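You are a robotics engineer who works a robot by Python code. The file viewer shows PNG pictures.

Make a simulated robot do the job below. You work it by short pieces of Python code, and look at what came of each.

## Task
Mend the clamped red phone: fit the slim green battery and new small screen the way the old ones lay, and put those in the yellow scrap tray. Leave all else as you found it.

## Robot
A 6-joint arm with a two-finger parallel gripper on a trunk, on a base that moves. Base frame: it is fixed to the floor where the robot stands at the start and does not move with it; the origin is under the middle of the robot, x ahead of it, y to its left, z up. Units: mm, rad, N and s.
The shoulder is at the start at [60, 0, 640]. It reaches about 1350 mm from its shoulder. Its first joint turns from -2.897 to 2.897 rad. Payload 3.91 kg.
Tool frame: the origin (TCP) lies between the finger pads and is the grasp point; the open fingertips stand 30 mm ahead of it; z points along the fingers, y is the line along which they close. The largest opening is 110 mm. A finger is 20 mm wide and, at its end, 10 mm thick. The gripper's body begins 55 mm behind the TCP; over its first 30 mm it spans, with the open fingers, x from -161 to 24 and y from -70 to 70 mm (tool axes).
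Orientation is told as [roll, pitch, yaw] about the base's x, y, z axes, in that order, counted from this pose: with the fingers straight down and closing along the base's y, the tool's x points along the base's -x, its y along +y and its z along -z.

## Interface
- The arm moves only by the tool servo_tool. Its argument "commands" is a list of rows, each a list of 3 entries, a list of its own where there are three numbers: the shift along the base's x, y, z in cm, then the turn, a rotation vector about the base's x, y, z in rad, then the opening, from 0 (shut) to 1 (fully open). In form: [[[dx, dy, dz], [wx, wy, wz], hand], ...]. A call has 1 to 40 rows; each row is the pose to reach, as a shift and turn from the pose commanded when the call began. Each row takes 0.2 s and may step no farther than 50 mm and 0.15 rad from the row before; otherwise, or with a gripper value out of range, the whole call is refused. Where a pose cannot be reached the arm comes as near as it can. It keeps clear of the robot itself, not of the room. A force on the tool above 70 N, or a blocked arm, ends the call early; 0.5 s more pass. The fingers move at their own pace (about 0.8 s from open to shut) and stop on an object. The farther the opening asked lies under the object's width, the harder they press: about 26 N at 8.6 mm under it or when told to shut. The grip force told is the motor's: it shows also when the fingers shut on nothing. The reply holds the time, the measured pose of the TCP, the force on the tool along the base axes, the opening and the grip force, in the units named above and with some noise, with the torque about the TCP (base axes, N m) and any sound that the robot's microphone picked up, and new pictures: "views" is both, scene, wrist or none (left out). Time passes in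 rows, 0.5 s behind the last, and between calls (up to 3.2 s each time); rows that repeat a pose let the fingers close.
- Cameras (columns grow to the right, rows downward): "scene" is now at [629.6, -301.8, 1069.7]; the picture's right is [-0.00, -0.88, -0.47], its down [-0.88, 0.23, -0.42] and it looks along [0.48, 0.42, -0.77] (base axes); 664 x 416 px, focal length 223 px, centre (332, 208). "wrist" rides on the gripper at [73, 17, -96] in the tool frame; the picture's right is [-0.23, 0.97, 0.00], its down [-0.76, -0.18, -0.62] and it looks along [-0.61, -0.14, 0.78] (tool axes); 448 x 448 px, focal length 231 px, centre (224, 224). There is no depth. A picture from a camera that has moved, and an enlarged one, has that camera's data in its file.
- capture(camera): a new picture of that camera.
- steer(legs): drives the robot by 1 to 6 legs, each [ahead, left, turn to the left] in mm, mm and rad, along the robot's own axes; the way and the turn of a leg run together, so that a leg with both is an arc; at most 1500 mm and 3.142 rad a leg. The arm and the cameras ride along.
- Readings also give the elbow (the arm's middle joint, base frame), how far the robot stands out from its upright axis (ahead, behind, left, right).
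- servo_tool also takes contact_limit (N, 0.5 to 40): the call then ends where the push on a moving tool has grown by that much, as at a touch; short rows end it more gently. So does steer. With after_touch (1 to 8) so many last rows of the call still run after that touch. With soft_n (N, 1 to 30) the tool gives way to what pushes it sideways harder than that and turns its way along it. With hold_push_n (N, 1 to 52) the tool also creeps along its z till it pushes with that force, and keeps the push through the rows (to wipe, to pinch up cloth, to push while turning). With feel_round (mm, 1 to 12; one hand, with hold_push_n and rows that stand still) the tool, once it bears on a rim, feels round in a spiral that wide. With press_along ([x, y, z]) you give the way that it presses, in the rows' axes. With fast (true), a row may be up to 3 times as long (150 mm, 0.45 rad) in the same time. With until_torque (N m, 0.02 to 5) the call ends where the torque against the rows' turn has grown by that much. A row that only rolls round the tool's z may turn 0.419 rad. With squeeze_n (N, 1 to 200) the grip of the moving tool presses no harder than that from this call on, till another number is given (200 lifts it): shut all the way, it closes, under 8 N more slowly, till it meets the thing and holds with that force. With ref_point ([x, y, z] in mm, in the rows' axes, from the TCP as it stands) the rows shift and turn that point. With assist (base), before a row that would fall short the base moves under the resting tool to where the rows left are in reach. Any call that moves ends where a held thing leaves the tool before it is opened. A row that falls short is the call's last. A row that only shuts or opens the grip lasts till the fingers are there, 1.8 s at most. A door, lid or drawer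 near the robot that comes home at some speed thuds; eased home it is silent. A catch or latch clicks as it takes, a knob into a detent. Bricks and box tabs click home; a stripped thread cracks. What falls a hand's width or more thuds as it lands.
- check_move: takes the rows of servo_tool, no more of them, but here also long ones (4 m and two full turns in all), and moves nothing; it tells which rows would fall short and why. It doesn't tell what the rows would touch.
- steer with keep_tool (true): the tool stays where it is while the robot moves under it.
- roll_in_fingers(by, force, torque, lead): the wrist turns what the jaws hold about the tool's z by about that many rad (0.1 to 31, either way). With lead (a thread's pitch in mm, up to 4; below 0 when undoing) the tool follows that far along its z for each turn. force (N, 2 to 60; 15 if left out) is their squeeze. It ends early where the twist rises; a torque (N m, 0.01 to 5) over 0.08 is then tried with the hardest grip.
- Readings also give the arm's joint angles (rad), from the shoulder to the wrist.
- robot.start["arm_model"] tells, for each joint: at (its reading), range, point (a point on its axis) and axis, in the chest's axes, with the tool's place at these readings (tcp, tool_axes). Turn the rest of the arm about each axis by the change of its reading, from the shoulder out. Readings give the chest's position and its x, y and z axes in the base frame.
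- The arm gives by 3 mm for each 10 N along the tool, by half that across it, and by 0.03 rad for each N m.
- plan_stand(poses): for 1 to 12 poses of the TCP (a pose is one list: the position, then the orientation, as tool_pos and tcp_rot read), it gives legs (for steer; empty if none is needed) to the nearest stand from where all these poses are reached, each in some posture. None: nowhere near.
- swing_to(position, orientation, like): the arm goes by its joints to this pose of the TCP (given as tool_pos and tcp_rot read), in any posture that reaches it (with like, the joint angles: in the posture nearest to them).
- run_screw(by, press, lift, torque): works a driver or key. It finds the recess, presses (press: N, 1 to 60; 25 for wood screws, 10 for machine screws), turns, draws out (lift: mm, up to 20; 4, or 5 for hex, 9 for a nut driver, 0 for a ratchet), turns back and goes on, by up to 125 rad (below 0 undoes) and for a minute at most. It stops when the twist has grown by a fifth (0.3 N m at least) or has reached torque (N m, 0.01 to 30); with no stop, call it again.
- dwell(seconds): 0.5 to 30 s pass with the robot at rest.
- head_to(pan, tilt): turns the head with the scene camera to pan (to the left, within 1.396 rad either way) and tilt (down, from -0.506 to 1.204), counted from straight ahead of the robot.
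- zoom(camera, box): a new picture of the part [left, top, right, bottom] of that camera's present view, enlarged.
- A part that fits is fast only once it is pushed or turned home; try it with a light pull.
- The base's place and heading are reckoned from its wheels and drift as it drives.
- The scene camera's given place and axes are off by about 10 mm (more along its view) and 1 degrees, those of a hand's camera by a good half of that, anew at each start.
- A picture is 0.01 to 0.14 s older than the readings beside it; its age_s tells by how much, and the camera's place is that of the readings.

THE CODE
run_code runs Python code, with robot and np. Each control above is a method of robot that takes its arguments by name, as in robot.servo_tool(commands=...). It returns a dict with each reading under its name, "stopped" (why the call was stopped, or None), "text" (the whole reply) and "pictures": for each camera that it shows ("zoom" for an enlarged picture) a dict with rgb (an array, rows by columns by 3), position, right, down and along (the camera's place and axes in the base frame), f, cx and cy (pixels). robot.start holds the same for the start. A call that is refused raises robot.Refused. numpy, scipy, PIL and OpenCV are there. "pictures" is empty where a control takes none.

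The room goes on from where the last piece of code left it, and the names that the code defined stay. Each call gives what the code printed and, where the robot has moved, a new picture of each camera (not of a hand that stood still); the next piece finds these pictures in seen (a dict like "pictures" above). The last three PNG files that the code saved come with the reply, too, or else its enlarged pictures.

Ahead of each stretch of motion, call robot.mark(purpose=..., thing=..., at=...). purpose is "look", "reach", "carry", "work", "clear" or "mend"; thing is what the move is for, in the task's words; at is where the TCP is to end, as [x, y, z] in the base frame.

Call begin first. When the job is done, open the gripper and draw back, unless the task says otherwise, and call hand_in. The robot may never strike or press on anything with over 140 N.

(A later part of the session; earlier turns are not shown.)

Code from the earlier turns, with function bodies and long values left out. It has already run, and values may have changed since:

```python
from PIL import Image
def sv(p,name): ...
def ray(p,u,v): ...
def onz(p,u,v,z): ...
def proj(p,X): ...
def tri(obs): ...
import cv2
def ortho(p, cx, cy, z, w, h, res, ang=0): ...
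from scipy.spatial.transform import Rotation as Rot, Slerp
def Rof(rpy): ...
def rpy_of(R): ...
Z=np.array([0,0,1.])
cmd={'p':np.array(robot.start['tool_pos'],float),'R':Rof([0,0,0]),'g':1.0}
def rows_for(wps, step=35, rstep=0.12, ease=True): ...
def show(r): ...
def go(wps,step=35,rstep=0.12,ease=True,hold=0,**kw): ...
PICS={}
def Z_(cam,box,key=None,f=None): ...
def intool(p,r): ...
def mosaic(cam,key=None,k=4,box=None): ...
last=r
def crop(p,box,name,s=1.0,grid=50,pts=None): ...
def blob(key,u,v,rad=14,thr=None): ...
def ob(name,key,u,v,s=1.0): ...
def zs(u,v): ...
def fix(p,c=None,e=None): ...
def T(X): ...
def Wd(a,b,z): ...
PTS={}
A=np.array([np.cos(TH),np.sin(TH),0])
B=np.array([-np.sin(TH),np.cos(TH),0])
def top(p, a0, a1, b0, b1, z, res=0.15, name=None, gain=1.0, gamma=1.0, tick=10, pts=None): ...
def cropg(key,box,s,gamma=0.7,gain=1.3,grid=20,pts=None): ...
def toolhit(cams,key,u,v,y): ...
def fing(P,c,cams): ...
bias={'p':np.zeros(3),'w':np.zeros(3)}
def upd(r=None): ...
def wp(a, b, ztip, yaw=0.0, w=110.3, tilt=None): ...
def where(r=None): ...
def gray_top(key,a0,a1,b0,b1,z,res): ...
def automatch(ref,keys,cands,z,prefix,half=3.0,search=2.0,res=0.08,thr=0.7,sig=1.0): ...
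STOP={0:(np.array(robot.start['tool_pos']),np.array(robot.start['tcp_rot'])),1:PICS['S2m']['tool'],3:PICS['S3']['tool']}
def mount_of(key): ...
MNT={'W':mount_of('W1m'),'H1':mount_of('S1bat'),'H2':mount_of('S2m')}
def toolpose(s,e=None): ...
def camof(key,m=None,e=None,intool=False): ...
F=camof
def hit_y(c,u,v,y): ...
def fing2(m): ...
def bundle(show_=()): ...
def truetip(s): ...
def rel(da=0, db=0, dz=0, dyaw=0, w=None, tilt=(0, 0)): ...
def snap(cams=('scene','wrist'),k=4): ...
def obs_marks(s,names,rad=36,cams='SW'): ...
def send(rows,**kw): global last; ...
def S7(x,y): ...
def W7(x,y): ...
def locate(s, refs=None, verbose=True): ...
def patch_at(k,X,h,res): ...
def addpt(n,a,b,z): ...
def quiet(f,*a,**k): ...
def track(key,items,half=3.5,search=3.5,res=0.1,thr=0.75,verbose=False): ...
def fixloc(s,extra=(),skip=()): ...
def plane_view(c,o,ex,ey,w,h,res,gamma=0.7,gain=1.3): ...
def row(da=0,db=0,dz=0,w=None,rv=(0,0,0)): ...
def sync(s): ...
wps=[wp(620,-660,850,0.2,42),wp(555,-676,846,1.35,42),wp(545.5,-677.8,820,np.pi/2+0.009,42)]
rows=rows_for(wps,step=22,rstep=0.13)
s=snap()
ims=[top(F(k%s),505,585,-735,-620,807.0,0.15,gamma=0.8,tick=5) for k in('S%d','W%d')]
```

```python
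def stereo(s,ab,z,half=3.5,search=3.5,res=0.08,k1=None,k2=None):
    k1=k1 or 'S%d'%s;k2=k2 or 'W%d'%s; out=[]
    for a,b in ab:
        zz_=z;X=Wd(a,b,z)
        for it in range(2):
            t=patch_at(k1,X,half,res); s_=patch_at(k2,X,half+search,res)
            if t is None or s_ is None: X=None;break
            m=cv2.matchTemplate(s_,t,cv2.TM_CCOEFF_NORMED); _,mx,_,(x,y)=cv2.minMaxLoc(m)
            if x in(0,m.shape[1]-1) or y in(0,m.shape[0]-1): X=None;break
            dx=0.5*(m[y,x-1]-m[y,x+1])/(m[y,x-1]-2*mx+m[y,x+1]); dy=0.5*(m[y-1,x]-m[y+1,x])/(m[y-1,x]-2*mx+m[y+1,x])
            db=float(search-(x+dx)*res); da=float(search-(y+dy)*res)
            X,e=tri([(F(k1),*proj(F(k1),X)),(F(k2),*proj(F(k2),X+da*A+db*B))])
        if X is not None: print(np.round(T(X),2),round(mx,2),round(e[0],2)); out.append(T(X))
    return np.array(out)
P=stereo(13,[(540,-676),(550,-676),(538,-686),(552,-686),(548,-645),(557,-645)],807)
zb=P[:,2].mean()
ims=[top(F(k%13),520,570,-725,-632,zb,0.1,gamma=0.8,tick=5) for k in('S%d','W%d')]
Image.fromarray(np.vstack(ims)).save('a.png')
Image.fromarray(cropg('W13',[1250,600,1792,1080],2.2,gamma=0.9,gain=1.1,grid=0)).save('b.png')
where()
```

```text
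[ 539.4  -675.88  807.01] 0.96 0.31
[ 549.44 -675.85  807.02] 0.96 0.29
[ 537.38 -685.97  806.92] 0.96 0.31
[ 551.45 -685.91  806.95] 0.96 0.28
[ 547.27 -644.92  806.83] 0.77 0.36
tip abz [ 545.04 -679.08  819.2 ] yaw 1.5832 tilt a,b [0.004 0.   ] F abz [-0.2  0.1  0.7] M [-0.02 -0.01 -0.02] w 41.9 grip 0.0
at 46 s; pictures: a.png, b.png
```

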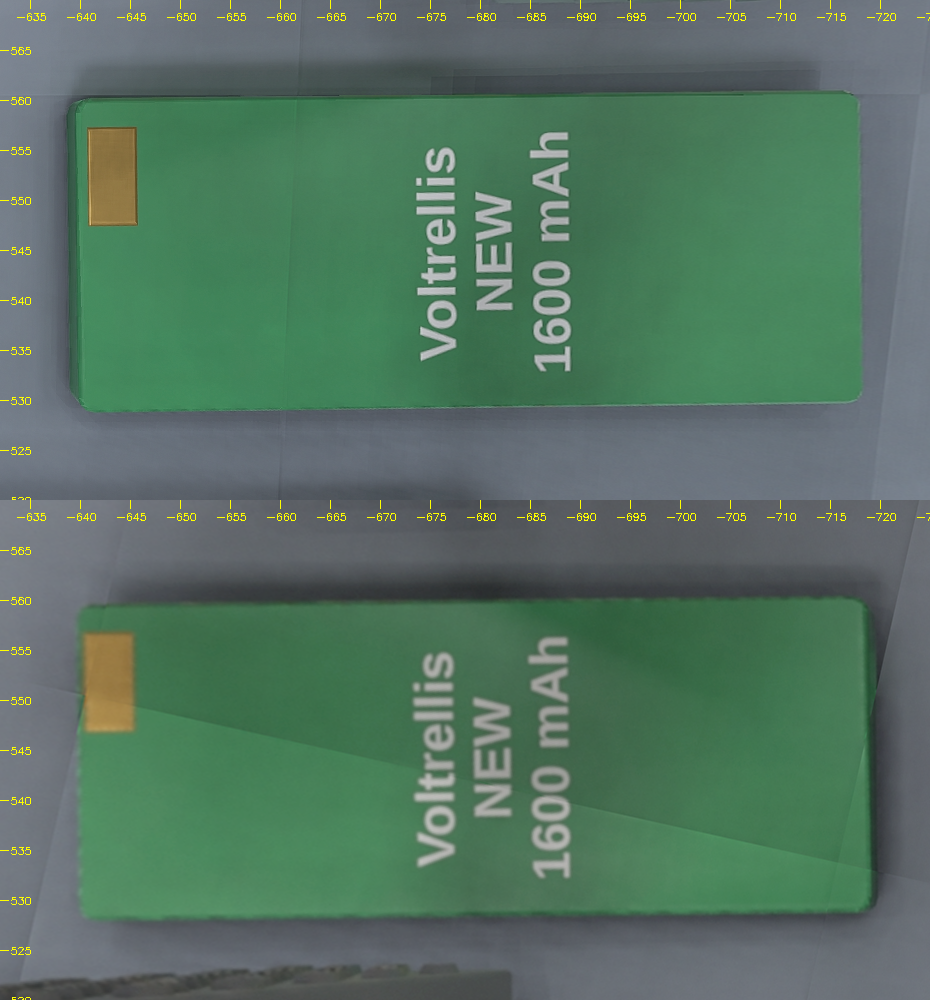

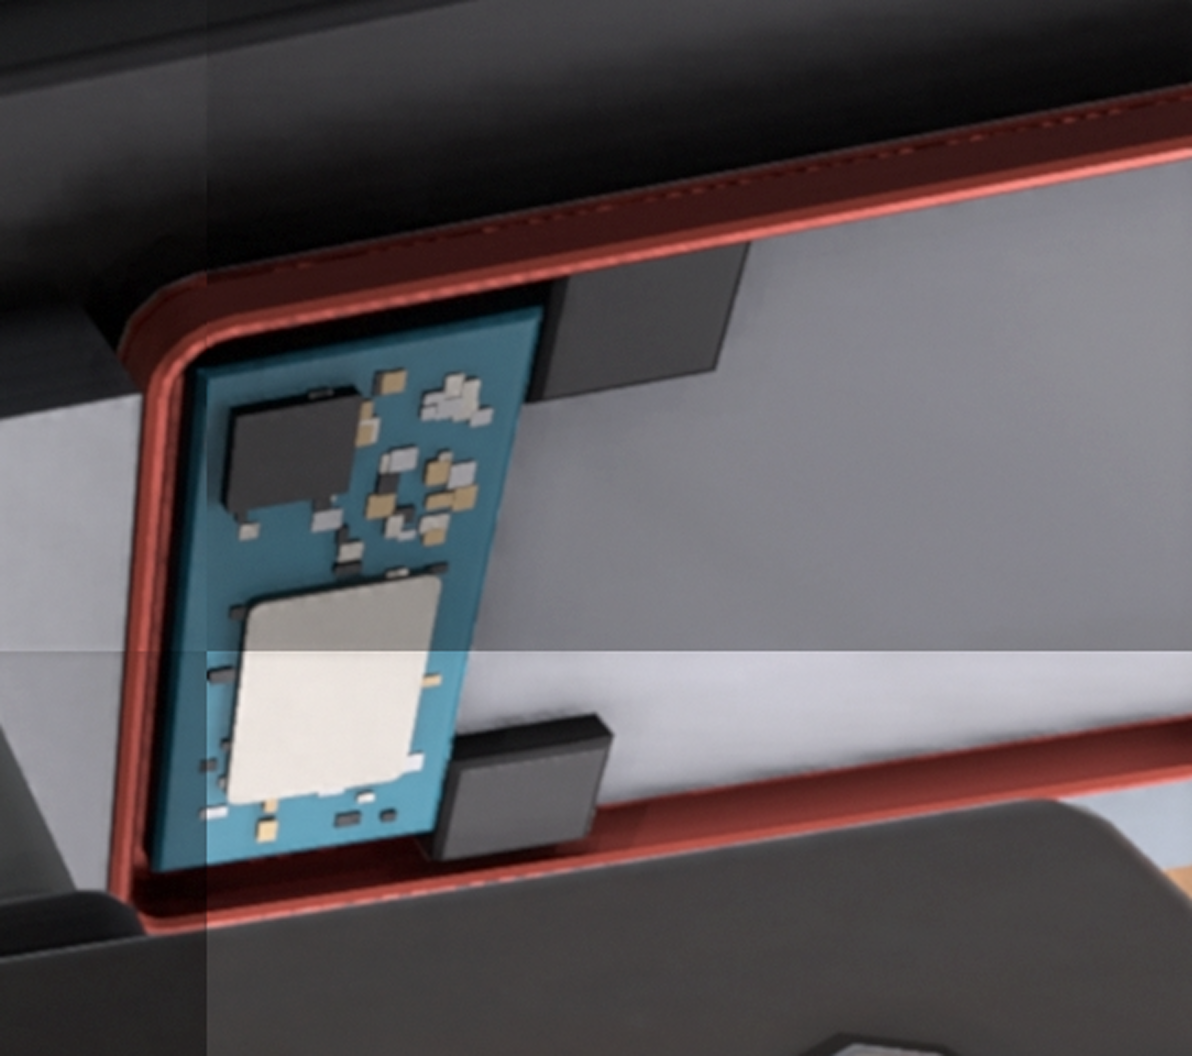

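```python
print([l for l in last['text'].split('\n') if l.startswith('head')])
for k in ['S2m','S3','S4','S5','S6','S7','S8','S9','S10','S11','S12','S13']:
    p=PICS[k]; tp,tr=STOP[p['stop']]; R=Rof(tr); w=PICS.get('W'+k[1:],PICS['W1m'])
    Ms=np.stack([p['right'],p['down'],p['along']],1); Mw=np.stack([w['right'],w['down'],w['along']],1)
    print(k,np.round(R.T@(p['position']-tp),1),np.round(Rot.from_matrix(Mw.T@Ms).as_rotvec(),4))
# the fingertip edge line in the scene pictures (its place does not depend on the opening)
ims=[]
for k in('S8','S10','S11','S13'):
    im=plane_view(camof(k,intool=True),[-9.7,36,22],[0,-1,0],[0,0,1],72,10,0.05)
    for y in range(-34,36,2):
        u=int((36-y)/0.05); cv2.line(im,(u,im.shape[0]-10),(u,im.shape[0]),(255,255,0),1); cv2.putText(im,str(y),(u-10,im.shape[0]-14),0,0.35,(255,255,0),1)
    ims.append(im)
Image.fromarray(np.vstack(ims)).save('a.png')
```

```text
['head pan, tilt: [-0.068, 0.539]']
S2m [-52.8  -7.4 -26.5] [-0.076 -1.648  2.394]
S3 [-52.5  -6.6 -26.4] [-0.075 -1.648  2.394]
S4 [-53.5  -6.6 -27.2] [-0.076 -1.647  2.397]
S5 [-51.3  -8.6 -27.4] [-0.074 -1.648  2.396]
S6 [-51.5  -7.  -27. ] [-0.075 -1.645  2.397]
S7 [-53.   -6.9 -27.7] [-0.08  -1.647  2.398]
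S8 [-52.3  -6.6 -27.3] [-0.077 -1.647  2.397]
S9 [-53.2  -7.1 -26.8] [-0.077 -1.649  2.395]
S10 [-52.   -6.3 -28. ] [-0.076 -1.648  2.398]
S11 [-52.8  -6.2 -27. ] [-0.077 -1.646  2.395]
S12 [-52.2  -7.  -26.7] [-0.077 -1.649  2.394]
S13 [-53.2  -7.5 -27.3] [-0.077 -1.649  2.396]
at 46 s; pictures: a.png
```

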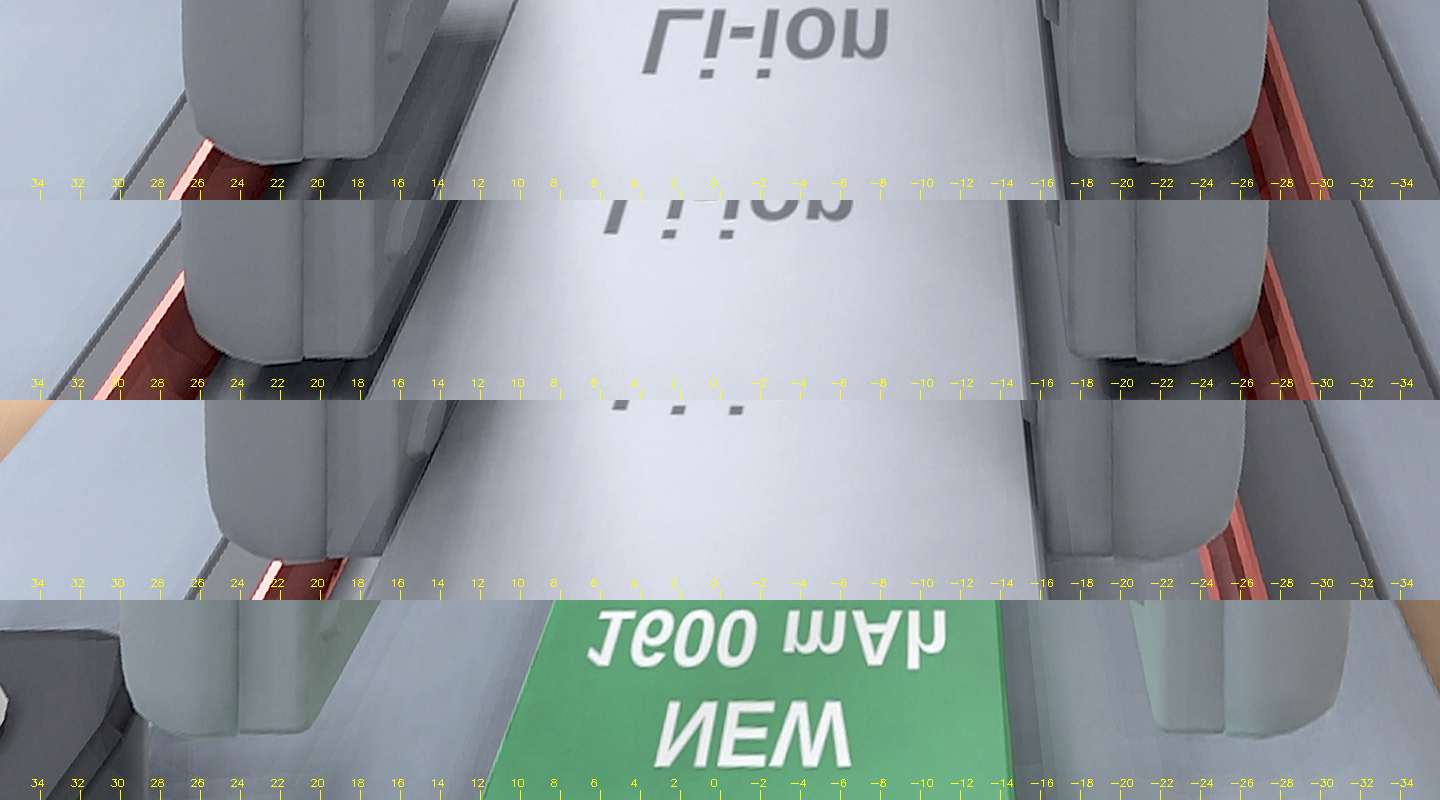

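```python
def fview(k,x,z0=22,h=10):
    im=plane_view(camof(k,intool=True),[x,36,z0],[0,-1,0],[0,0,1],72,h,0.05)
    for y in range(-34,36,2):
        u=int((36-y)/0.05); cv2.line(im,(u,im.shape[0]-10),(u,im.shape[0]),(255,255,0),1); cv2.putText(im,str(y),(u-10,im.shape[0]-14),0,0.35,(255,255,0),1)
    cv2.putText(im,k,(700,20),0,0.6,(255,0,0),2); cv2.line(im,(0,int((30-z0)/.05)),(40,int((30-z0)/.05)),(255,0,0),1)
    return im
Image.fromarray(np.vstack([fview(k,-9.7) for k in('S11','S12','S13')]+[fview(k,9.7) for k in('W11','W12','W13')])).save('a.png')
def g(k,b): return np.asarray(PICS[k]['rgb'])[b[1]:b[3],b[0]:b[2]].astype('float32').mean(2)
for k in('W3','W7','W9','W11','W12','W13'):
    m=cv2.matchTemplate(g(k,[1150,1100,1300,1240]),g('W1m',[1180,1130,1270,1210]),cv2.TM_CCOEFF_NORMED); print(k,cv2.minMaxLoc(m)[1::2])
```

```text
W3 (0.989115834236145, (30, 30))
W7 (0.9912535548210144, (30, 30))
W9 (0.9896498918533325, (30, 30))
W11 (0.9893403649330139, (30, 30))
W12 (0.9305316209793091, (30, 30))
W13 (0.4952927827835083, (29, 29))
at 46 s; pictures: a.png
```

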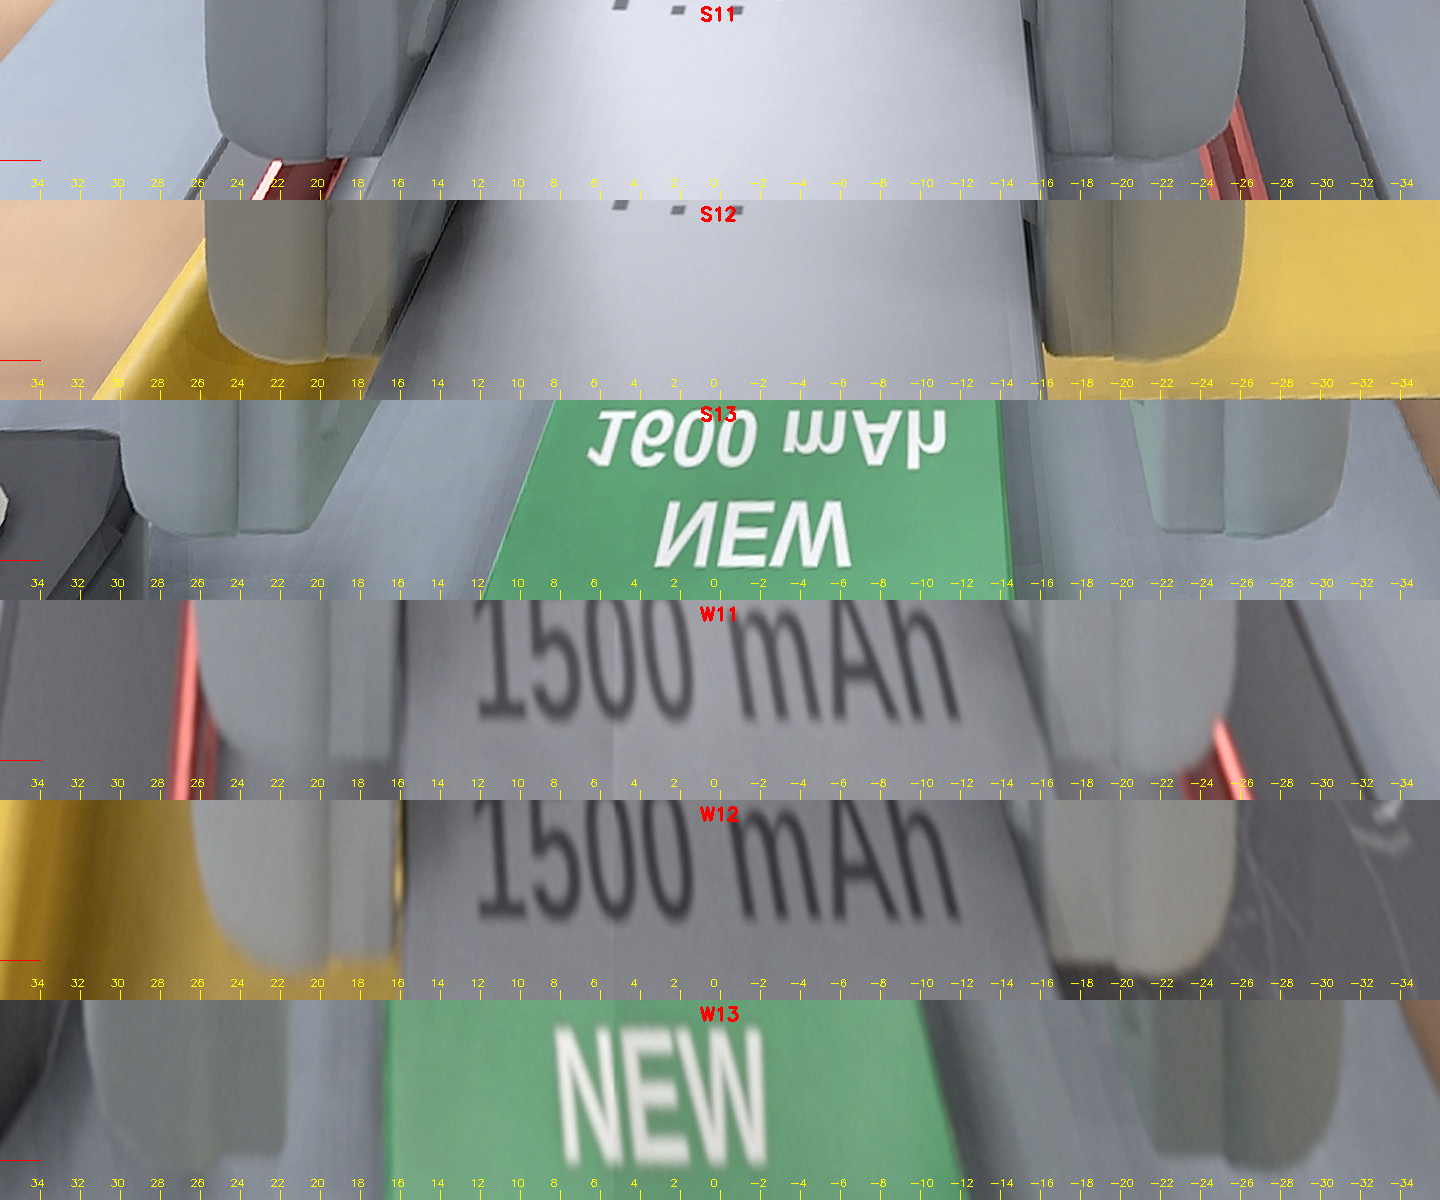

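```python
PIV=np.array([-85.,0,-129])
HEAD={}
def camof(key,m=None,e=None,intool=False):
    p=PICS[key]; m=MNT[p['mount']] if m is None else m
    tp,R=(np.zeros(3),np.eye(3)) if intool else toolpose(p['stop'],e)
    pos=m[:3]; M=Rot.from_rotvec(m[3:6]).as_matrix()
    if p['mount']=='H2' and p['stop'] in HEAD:
        H=Rot.from_rotvec([HEAD[p['stop']][0],HEAD[p['stop']][1],0]).as_matrix(); pos=PIV+H@(pos-PIV); M=H@M
    M=R@M
    return dict(rgb=p['rgb'],position=tp+R@pos,right=M[:,0],down=M[:,1],along=M[:,2],f=p['f']*(1+m[6]),cx=p['cx'],cy=p['cy'])
F=camof
def grooves(k,w):
    c=camof(k,intool=True); out=[]
    for sg in(1,-1):
        y0=sg*(w/2+4.1); im=plane_view(c,[-9.7,y0+2,8],[0,-1,0],[0,0,1],4,18,0.04,1,1).astype(float).mean((0,2))
        d=im-cv2.GaussianBlur(im[None],(0,0),8)[0]; i=int(np.argmin(d[10:-10]))+10
        i=i+0.5*(d[i-1]-d[i+1])/(d[i-1]-2*d[i]+d[i+1]); out.append(y0+2-(i+.5)*0.04)
    return (out[0]+out[1])/2,out[0]-out[1]-8.2
def dotview(k,w,m=0):
    g=plane_view(camof(k,intool=True),[-8-m,w/2+0.3,6-m],[1,0,0],[0,0,1],14+2*m,17+2*m,0.06,1,1).astype('float32').mean(2)
    g=cv2.GaussianBlur(g,(0,0),1.5); gx=cv2.Sobel(g,cv2.CV_32F,1,0); gy=cv2.Sobel(g,cv2.CV_32F,0,1); return np.sqrt(np.sqrt(gx**2+gy**2))
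Y0,W0_=grooves('S9',33.3); DREF=dotview('S9',W0_); print(Y0,W0_)
def headfit(s,w):
    k='S%d'%s; HEAD[s]=np.zeros(2)
    for it in range(4):
        y,ww=grooves(k,w)
        m=cv2.matchTemplate(dotview(k,ww,1.8),DREF,cv2.TM_CCOEFF_NORMED); _,mx,_,(x,yy)=cv2.minMaxLoc(m)
        dx,dz=x*0.06-1.8,yy*0.06-1.8
        # apparent shift across the view ray, undone by a turn about the pivot
        n=np.array([45.,0,-60]);n/=np.linalg.norm(n); j=np.cross([0,1,0],np.array([-1,0,15])-PIV)@n
        HEAD[s]=HEAD[s]+np.array([(y-Y0)/146.,-(np.array([dx,0,dz])@n)/j])
    print('head',s,np.round(HEAD[s]*1000,2),'w',round(ww,2),'left',round(y-Y0,2),round(dx,2),round(dz,2),round(mx,2))
for s_,w_ in((7,62.1),(8,33.3),(10,33.6),(11,31.2),(12,31.2),(13,41.9)): headfit(s_,w_)
P=stereo(13,[(540,-676),(550,-676),(538,-686),(552,-686),(548,-645),(557,-645)],807)
zb=P[:,2].mean()
ims=[top(F(k%13),520,570,-725,-632,zb,0.1,gamma=0.8,tick=5) for k in('S%d','W%d')]
Image.fromarray(np.vstack(ims+[fview('S13',-9.7)[:,:930]])).save('a.png')
```

```text
0.03826822433610033 33.3775836841325
head 7 [-0.07 -0.08] w 62.46 left -0.0 0.36 0.24 0.42
head 8 [-0.01 -0.  ] w 33.38 left 0.0 -0.0 -0.0 0.96
head 10 [-0.03 -0.  ] w 33.43 left 0.0 -0.0 -0.0 0.89
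head 11 [-0.03 -0.  ] w 31.06 left -0.0 -0.0 -0.0 0.86
head 12 [ 0. -0.] w 31.07 left 0.0 -0.0 -0.0 0.72
head 13 [-2.92 -4.38] w 41.64 left 0.0 -0.0 -0.0 0.64
[ 539.9  -676.55  806.33] 0.97 0.02
[ 550.04 -676.57  806.32] 0.97 0.04
[ 537.85 -686.74  806.23] 0.97 0.02
[ 552.07 -686.78  806.21] 0.97 0.05
[ 547.85 -645.27  806.22] 0.75 0.04
[ 557.13 -645.32  806.2 ] 0.6 0.05
at 46 s; pictures: a.png
```

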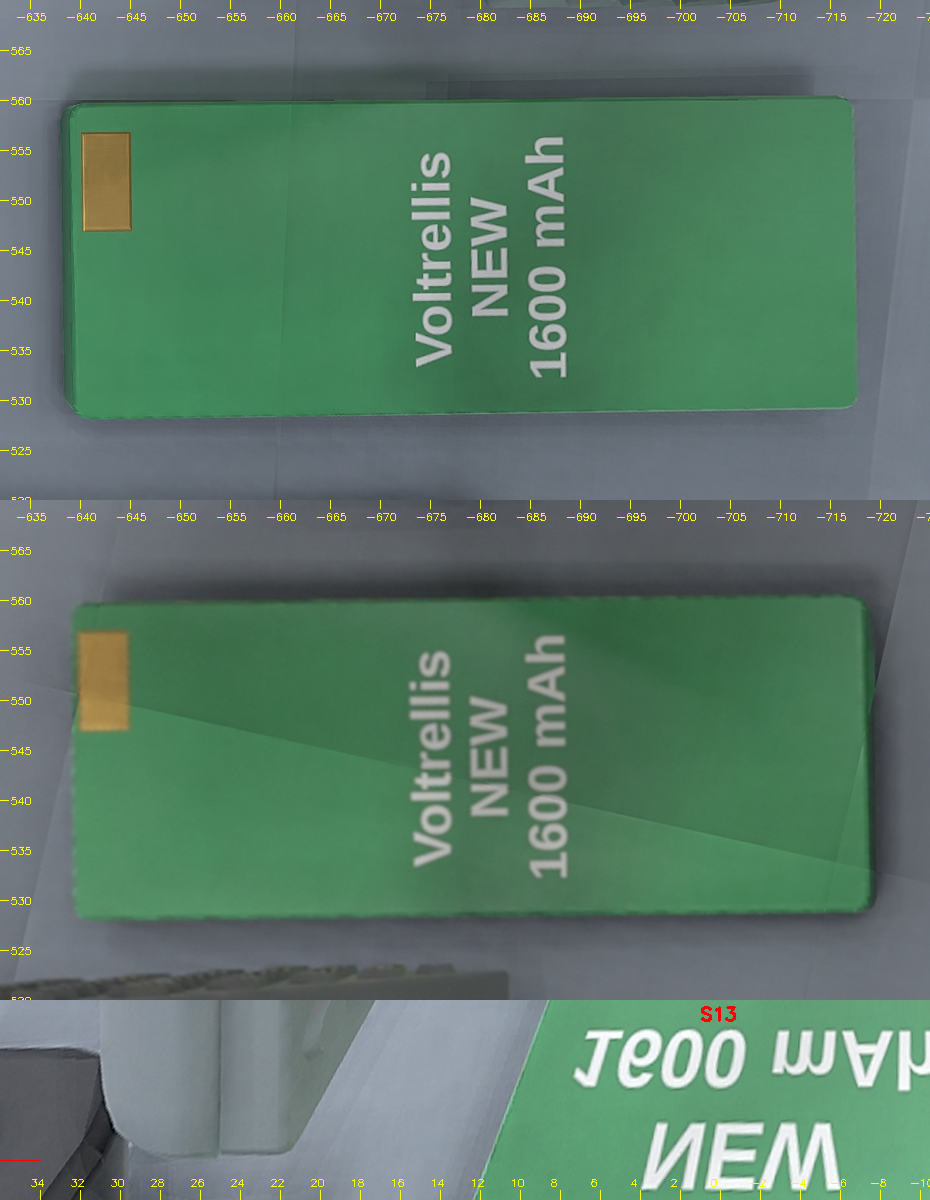

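```python
HEAD[7]=np.zeros(2)
robot.mark(purpose='reach',thing='green battery',at=list(Wd(544.4,-678.4,833)))
rv=tuple(-0.004*A-0.001*Z)
rows=[row(-0.3,0.3,-4,40,np.array(rv)/2),row(-0.7,0.7,-10,38,rv),row(-0.7,0.7,-14.5,37,rv),row(-0.7,0.7,-16.2,37,rv),row(-0.7,0.7,-16.2,37,rv)]+[row(-0.7,0.7,-16.2,0,rv)]*3
r=send(rows,squeeze_n=20,views='both'); where()
s=snap(); headfit(s,r['width'])
def tooltop(k,z,x0=-45,x1=45,y0=-22,y1=22,res=0.08,gamma=0.8):
    # view in tool axes: up = -x (away from the robot at yaw 0), left = +y
    im=plane_view(camof(k,intool=True),[x0,y1,z],[0,-1,0],[1,0,0],y1-y0,x1-x0,res,gamma,1.0)
    for y in range(int(np.ceil(y0/5)*5),int(y1),5):
        u=int((y1-y)/res); cv2.line(im,(u,0),(u,8),(255,255,0),1); cv2.putText(im,str(y),(u-8,20),0,0.35,(255,255,0),1)
    for x in range(int(np.ceil(x0/5)*5),int(x1),5):
        v=int((x-x0)/res); cv2.line(im,(0,v),(8,v),(255,255,0),1); cv2.putText(im,str(x),(10,v+4),0,0.35,(255,255,0),1)
    return im
tp,R=toolpose(s); c0=T(tp)
P=stereo(s,[(c0[0]+da,c0[1]+db) for da,db in[(-4,3),(5,3),(-5,-8),(5,-8),(3,33.5)]],c0[2]-26.7)
Pt=np.array([R.T@(Wd(*p)-tp) for p in P]); print(Pt)
zt=Pt[:,2].mean()
Image.fromarray(np.hstack([tooltop('S%d'%s,zt),tooltop('W%d'%s,zt)])).save('a.png')
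```

```text
{'time': 48.1, 'tool_pos': [869.3, 15.9, 832.9], 'tcp_rot': [0.004, 0.002, 2.494], 'ft_force': [0.3, -0.5, -0.1], 'torque': [0.0, 0.04, -0.01], 'width': 31.3, 'grasp_force': 17.6, 'stopped': None}
   ['mean force: [0.18, -0.01, -0.02]', "joints allow a turn about the tool's z of: [5.411, -0.524]"]
tip abz [ 544.06 -678.15  802.9 ] yaw 1.5812 tilt a,b [-0.002  0.004] F abz [-0.2 -0.5 -0.1] M [ 0.03  0.02 -0.01] w 31.3 grip 17.6
stop 14
head 14 [-2.98 -4.14] w 30.72 left 0.0 -0.18 -0.12 0.65
[ 540.07 -675.48  805.82] 0.97 0.01
[ 549.18 -675.5   805.82] 0.97 0.02
[ 539.04 -686.68  805.73] 0.96 0.01
[ 549.18 -686.7   805.72] 0.98 0.02
[ 547.08 -644.78  805.79] 0.54 0.02
[[ -2.701   3.978  27.088]
 [ -2.593  -5.136  27.053]
 [  8.485   5.124  27.211]
 [  8.614  -5.018  27.177]
 [-33.33   -3.357  27.027]]
at 48 s; pictures: scene, wrist, a.png
```

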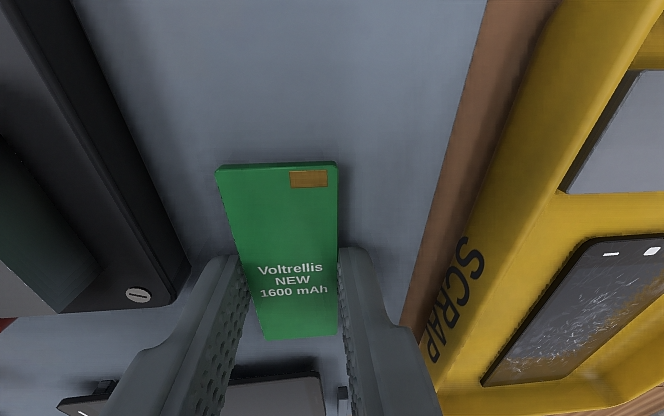

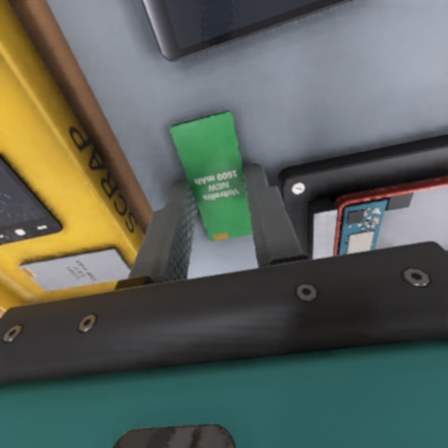

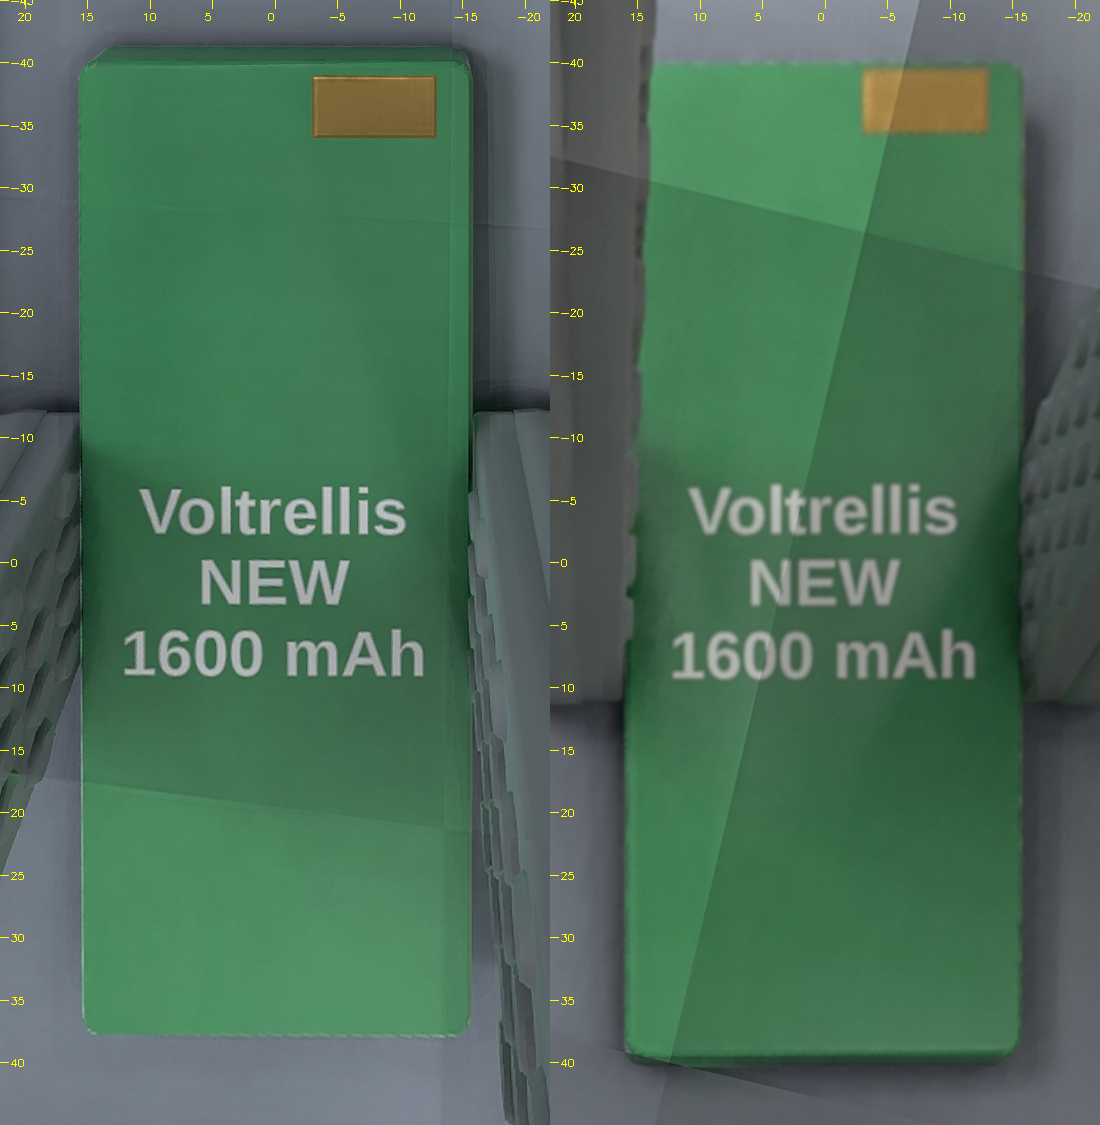

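```python
bias['p']=np.array(last['tool_pos'])-cmd['p']; bias['p']=0.5*bias['p']+0.5*Wd(0.3,0.8,1.0); bias['w']=Rot.from_rotvec(-0.001*A-0.001*B+0.001*Z).as_rotvec()
print(T(bias['p']))
robot.mark(purpose='carry',thing='green battery',at=list(Wd(417.1,-638.9,864)))
wps=[wp(544,-678,822,1.58,0),wp(535,-675,845,1.5,0),wp(430,-642,850,0.12,0),wp(417.1,-638.85,842,0,0),wp(417.1,-638.85,834,0,0)]
r=go(wps,step=18,rstep=0.13,hold=1,views='both'); where()
s=snap(); headfit(s,r['width']); fixloc(s)
tp,R=toolpose(s); c0=T(tp)
def inhand(s,offs,zg):
    tp,R=toolpose(s); P=quiet(stereo,s,[tuple(T(tp+R@np.array([x,y,zg]))[:2]) for x,y in offs],T(tp+R@np.array([0,0,zg]))[2])
    Pt=np.array([R.T@(Wd(*p)-tp) for p in P]); print(np.round(Pt,2)); return Pt
Pt=inhand(s,[(-3,4),(-3,-5),(8,5),(8,-5),(-33.5,-3.3)],27.1); zt=Pt[:,2].mean()
Image.fromarray(np.hstack([tooltop('S%d'%s,zt),tooltop('W%d'%s,zt)])).save('a.png')
```

```text
[0.227 0.9   0.68 ]
{'time': 52.7, 'tool_pos': [761.6, -58.5, 866.2], 'tcp_rot': [0.005, 0.002, 0.914], 'ft_force': [-0.5, -0.3, 0.2], 'torque': [0.02, -0.02, 0.03], 'width': 31.3, 'grasp_force': 17.5, 'stopped': None}
   ["joints allow a turn about the tool's z of: [4.014, -1.92]"]
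tip abz [ 419.39 -638.22  836.2 ] yaw 0.0012 tilt a,b [0.005 0.002] F abz [-0.5  0.2  0.2] M [-0.   -0.03  0.03] w 31.3 grip 17.5
stop 15
head 15 [ 0.02 -0.  ] w 31.12 left 0.0 -0.0 -0.0 0.86
S15 ['jFL']
W15 ['sh2', 'jFR', 'sBR', 'sFR', 'p1', 'p2', 'p3', 'p4']
n 9 rms 0.22 max 0.7 corr [-0.42 -0.48 -0.46] [-0.8  0.3 -1.1]
TRUE tip [ 418.96 -638.72  835.74] yaw 0.0001 tilt [0.004 0.002]
[[ -3.     4.01  27.11]
 [ -3.02  -4.99  27.06]
 [  8.04   5.02  27.18]
 [  8.03  -4.98  27.12]
 [-33.08  -5.42  26.84]]
at 53 s; pictures: scene, wrist, a.png
```

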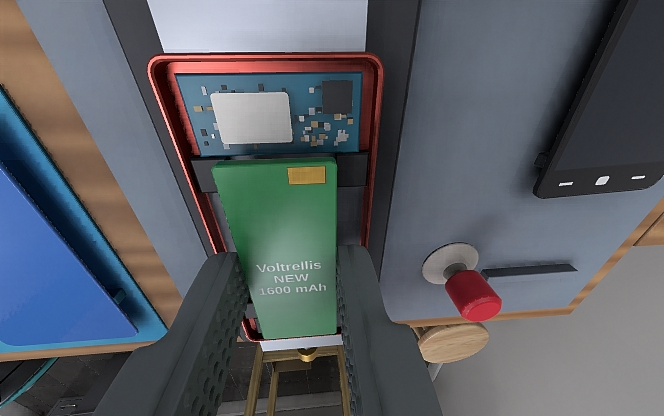

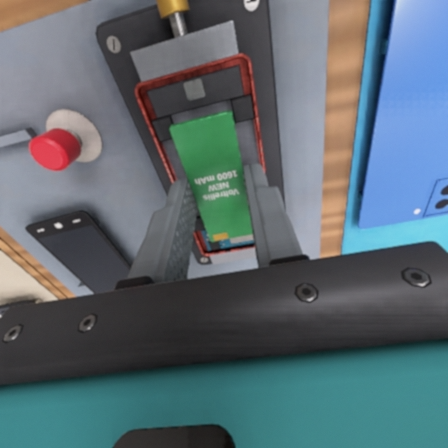

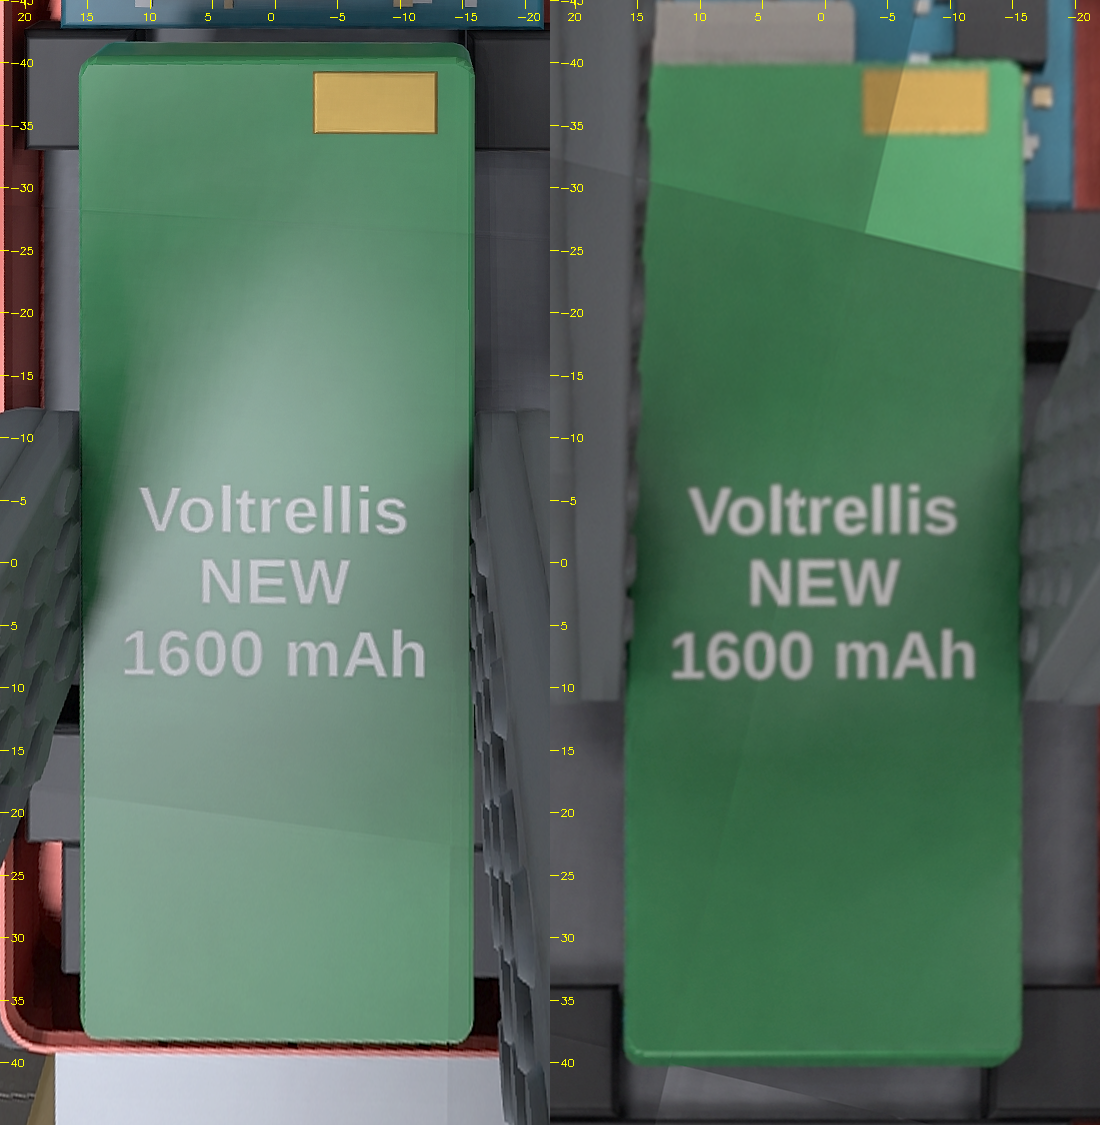

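```python
robot.mark(purpose='carry',thing='green battery',at=list(Wd(416.8,-638.8,859)))
rv=-0.003*A-0.002*B
r=go([rel(-2.15,-0.08,-3,0,0,tilt=(-0.003,-0.002)),rel(-2.15,-0.08,-6.4,0,0,tilt=(-0.003,-0.002))],step=2.5,ease=False,contact_limit=3,views='both'); where()
s=snap(); headfit(s,r['width']); fixloc(s)
```

```text
{'time': 53.9, 'tool_pos': [760.0, -61.2, 858.5], 'tcp_rot': [-0.003, 0.002, 0.913], 'ft_force': [0.2, -0.3, 0.7], 'torque': [0.01, 0.03, 0.0], 'width': 31.3, 'grasp_force': 18.0, 'stopped': None}
   ["joints allow a turn about the tool's z of: [4.014, -1.92]"]
tip abz [ 416.28 -638.85  828.5 ] yaw 0.0002 tilt a,b [-0.003  0.002] F abz [-0.1 -0.3  0.7] M [0.03 0.01 0.  ] w 31.3 grip 18.0
stop 16
head 16 [-0.04 -0.  ] w 31.13 left -0.0 -0.0 -0.0 0.84
S16 ['jFL']
W16 ['sh2', 'sh4', 'jFR', 'sBR', 'sFR', 'p1', 'p2', 'p3', 'p4']
n 10 rms 0.28 max 0.7 corr [-0.45  0.72  0.72] [-0.3  0.5  0. ]
TRUE tip [ 415.81 -638.13  829.22] yaw 0.0002 tilt [-0.003  0.003]
at 54 s; pictures: scene, wrist, 495_zoom.png, 496_zoom.png, 497_zoom.png
```

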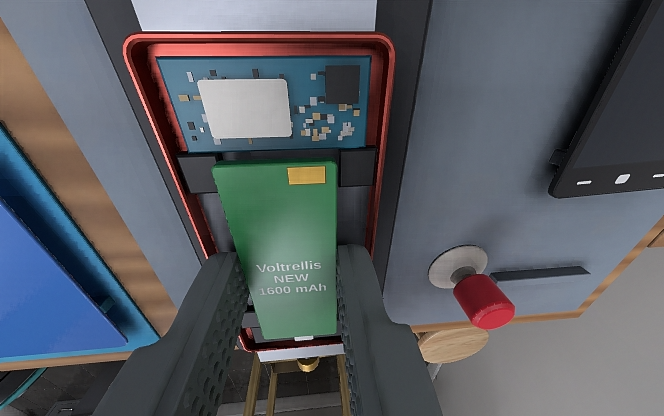

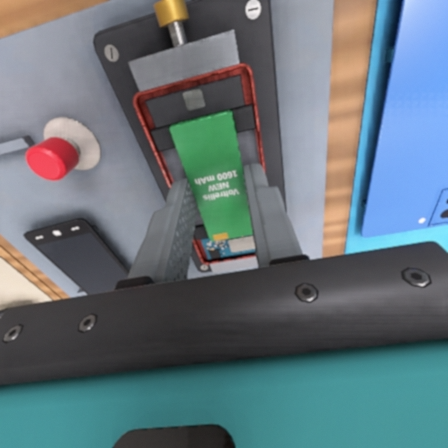

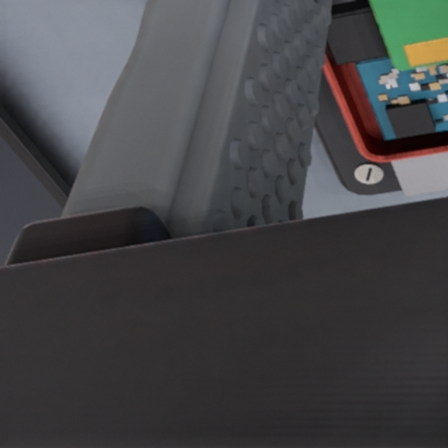

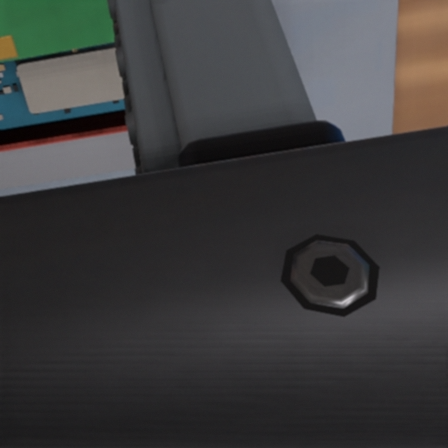

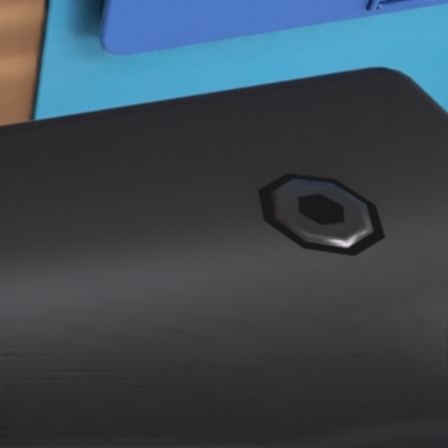

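```python
robot.mark(purpose='carry',thing='green battery',at=list(Wd(416.8,-638.8,854.7)))
rows=[row(1.0,-0.67,-0.3),row(1.0,-0.67,-0.8)]+[row(1.0,-0.67,-0.8-1.0*i) for i in range(1,7)]
r=send(rows,contact_limit=4,views='both'); where()
s=snap(); headfit(s,r['width']); fixloc(s)
Pt=inhand(s,[(-3,4),(-3,-5),(8,5),(8,-5)],27.1)
ims=[top(F(k%s),365,470,-672,-606,827.6,0.1,gamma=0.7,tick=5) for k in('S%d','W%d')]
Image.fromarray(np.hstack(ims)).save('a.png')
```

```text
{'time': 55.8, 'tool_pos': [761.2, -59.1, 854.9], 'tcp_rot': [-0.003, 0.002, 0.913], 'ft_force': [0.2, -1.7, 2.3], 'torque': [0.0, 0.0, -0.02], 'width': 31.3, 'grasp_force': 17.9, 'stopped': "stopped in row 7: the force on the tool changed by as much as was asked; the commanded pose now lies on the row's line, as far along as the tool got"}
   ["joints allow a turn about the tool's z of: [4.014, -1.92]", "stopped in row 7: the force on the tool changed by as much as was asked; the commanded pose now lies on the row's line, as far along as the tool got"]
tip abz [ 418.67 -638.51  824.9 ] yaw 0.0002 tilt a,b [-0.003  0.002] F abz [-1.2 -1.2  2.3] M [ 0.    0.   -0.02] w 31.3 grip 17.9
stop 17
head 17 [-0.04 -0.  ] w 31.13 left 0.0 -0.0 -0.0 0.84
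S17 ['sh2', 'jFL']
W17 ['sh4', 'jFR', 'sBR', 'sFR', 'p1', 'p2', 'p3', 'p4']
n 10 rms 0.37 max 0.9 corr [-1.54  0.13 -0.07] [-0.7  0.7 -0.8]
TRUE tip [ 417.11 -638.4   824.83] yaw -0.0006 tilt [-0.004  0.003]
[[-2.97  4.01 27.1 ]
 [-3.05 -5.   27.07]
 [ 8.07  5.02 27.16]
 [ 7.96 -4.99 27.11]]
at 56 s; pictures: scene, wrist, a.png
```

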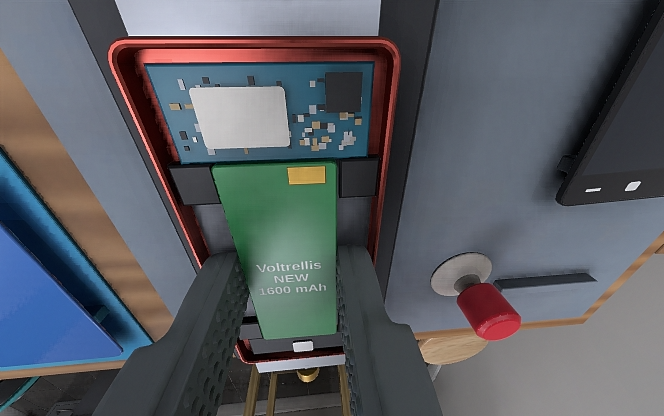

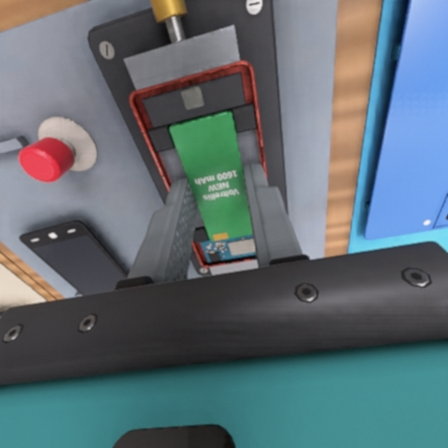

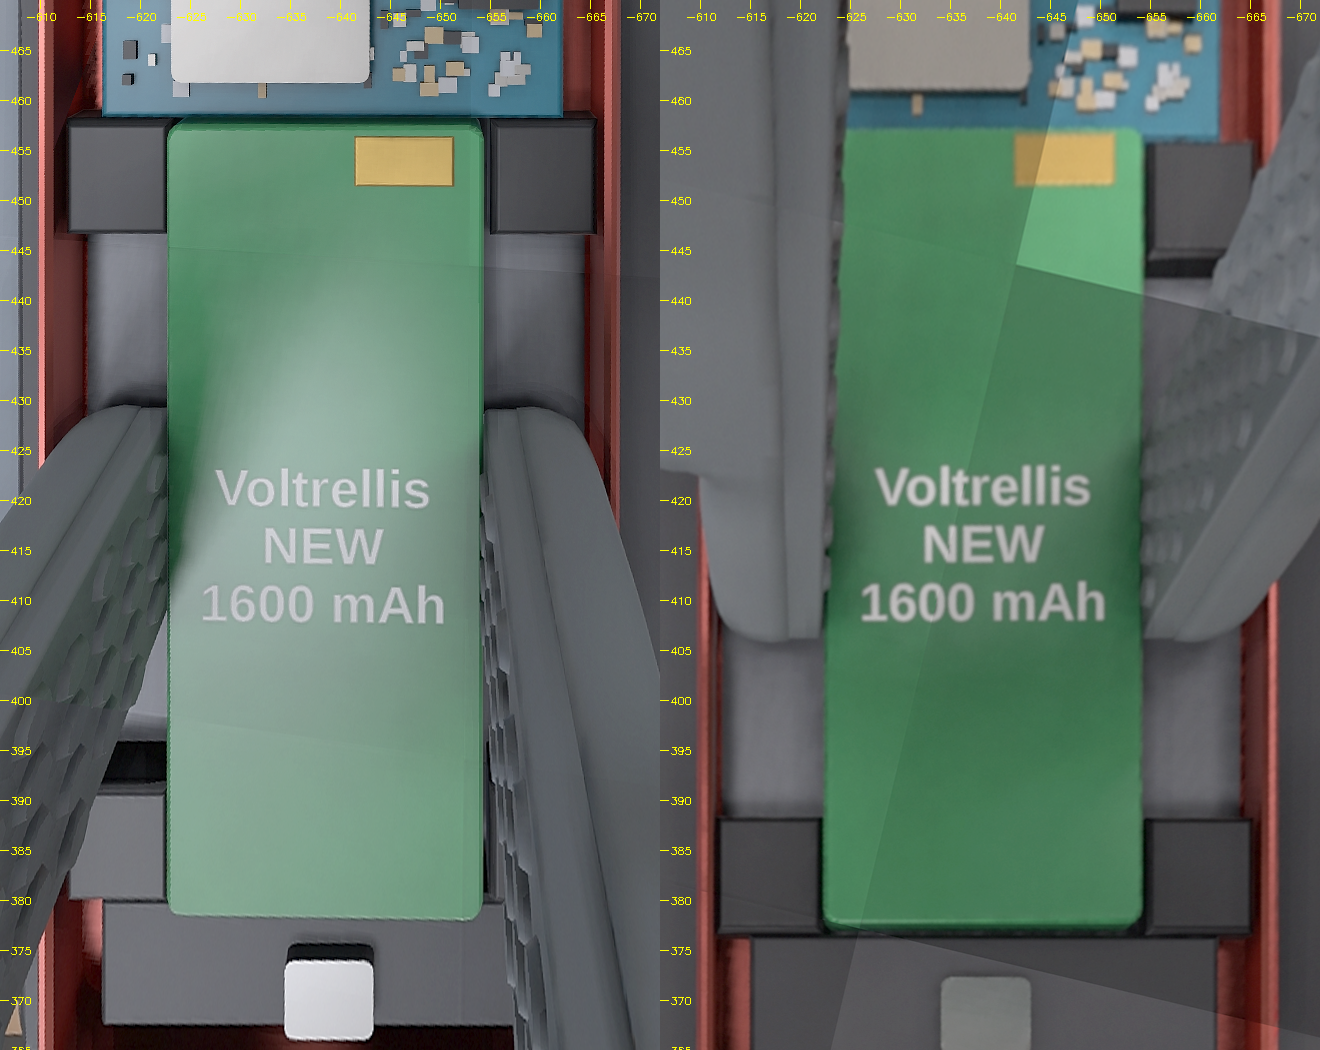

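```python
sync(s); bias['p']=0.5*bias['p']+0.5*Wd(0.3,0.8,0.5); bias['w']=np.zeros(3)
robot.mark(purpose='clear',thing='green battery',at=list(Wd(417,-638.8,868)))
r=send([row(0,-0.2,0.3,33.2),row(0,-0.3,0.5,33.2),row(0,-0.3,0.6,33.2),row(0,-0.3,3,33.2),row(0,-0.3,8,33.2),row(0,-0.3,15,33.2)],views='both'); where()
s=snap(); headfit(s,r['width']); fixloc(s)
P=stereo(s,[(421,-632),(421,-645),(410,-632),(410,-645),(451.5,-642),(451.5,-651)],827.6)
ims=[top(F(k%s),355,490,-672,-606,827.6,0.12,gamma=0.7,tick=5) for k in('S%d','W%d')]
Image.fromarray(np.hstack(ims)).save('a.png')
for n in('nh','ndL','ndR'): print(n,T(PTS[n]))
```

```text
bias [1.53 2.12 0.61] [-0.002  0.004  0.   ]
{'time': 58.1, 'tool_pos': [762.1, -61.3, 869.4], 'tcp_rot': [0.001, -0.004, 0.913], 'ft_force': [1.1, 0.0, 1.3], 'torque': [0.0, -0.01, 0.0], 'width': 33.2, 'grasp_force': 0.0, 'stopped': None}
   ["joints allow a turn about the tool's z of: [4.014, -1.92]"]
tip abz [ 417.66 -640.45  839.4 ] yaw 0.0002 tilt a,b [ 0.001 -0.004] F abz [ 0.7 -0.9  1.3] M [-0.01 -0.01  0.  ] w 33.2 grip 0.0
stop 18
head 18 [-0.01 -0.  ] w 35.08 left 0.0 -0.0 -0.0 0.87
S18 ['sh1', 'sh2', 'jFL', 'jFR', 'p3']
W18 ['sh2', 'sh3', 'sh4', 'jFR', 'sBR', 'sFR', 'p1', 'p2', 'p3', 'p4']
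n 15 rms 0.33 max 0.9 corr [-1.25  0.48 -0.6 ] [-0.3 -0.2 -1.1]
TRUE tip [ 416.42 -639.98  838.8 ] yaw -0.0009 tilt [ 0.001 -0.004]
[ 421.03 -632.02  827.63] 0.93 0.0
[ 421.02 -645.    827.63] 0.95 0.0
[ 410.01 -631.99  827.6 ] 0.93 0.0
[ 410.   -644.99  827.6 ] 0.95 0.0
[ 451.43 -642.02  827.43] 0.88 0.02
nh [ 436.303 -776.31   811.698]
ndL [ 435.468 -759.368  811.68 ]
ndR [ 437.121 -793.187  811.74 ]
at 58 s; pictures: scene, wrist, a.png
```

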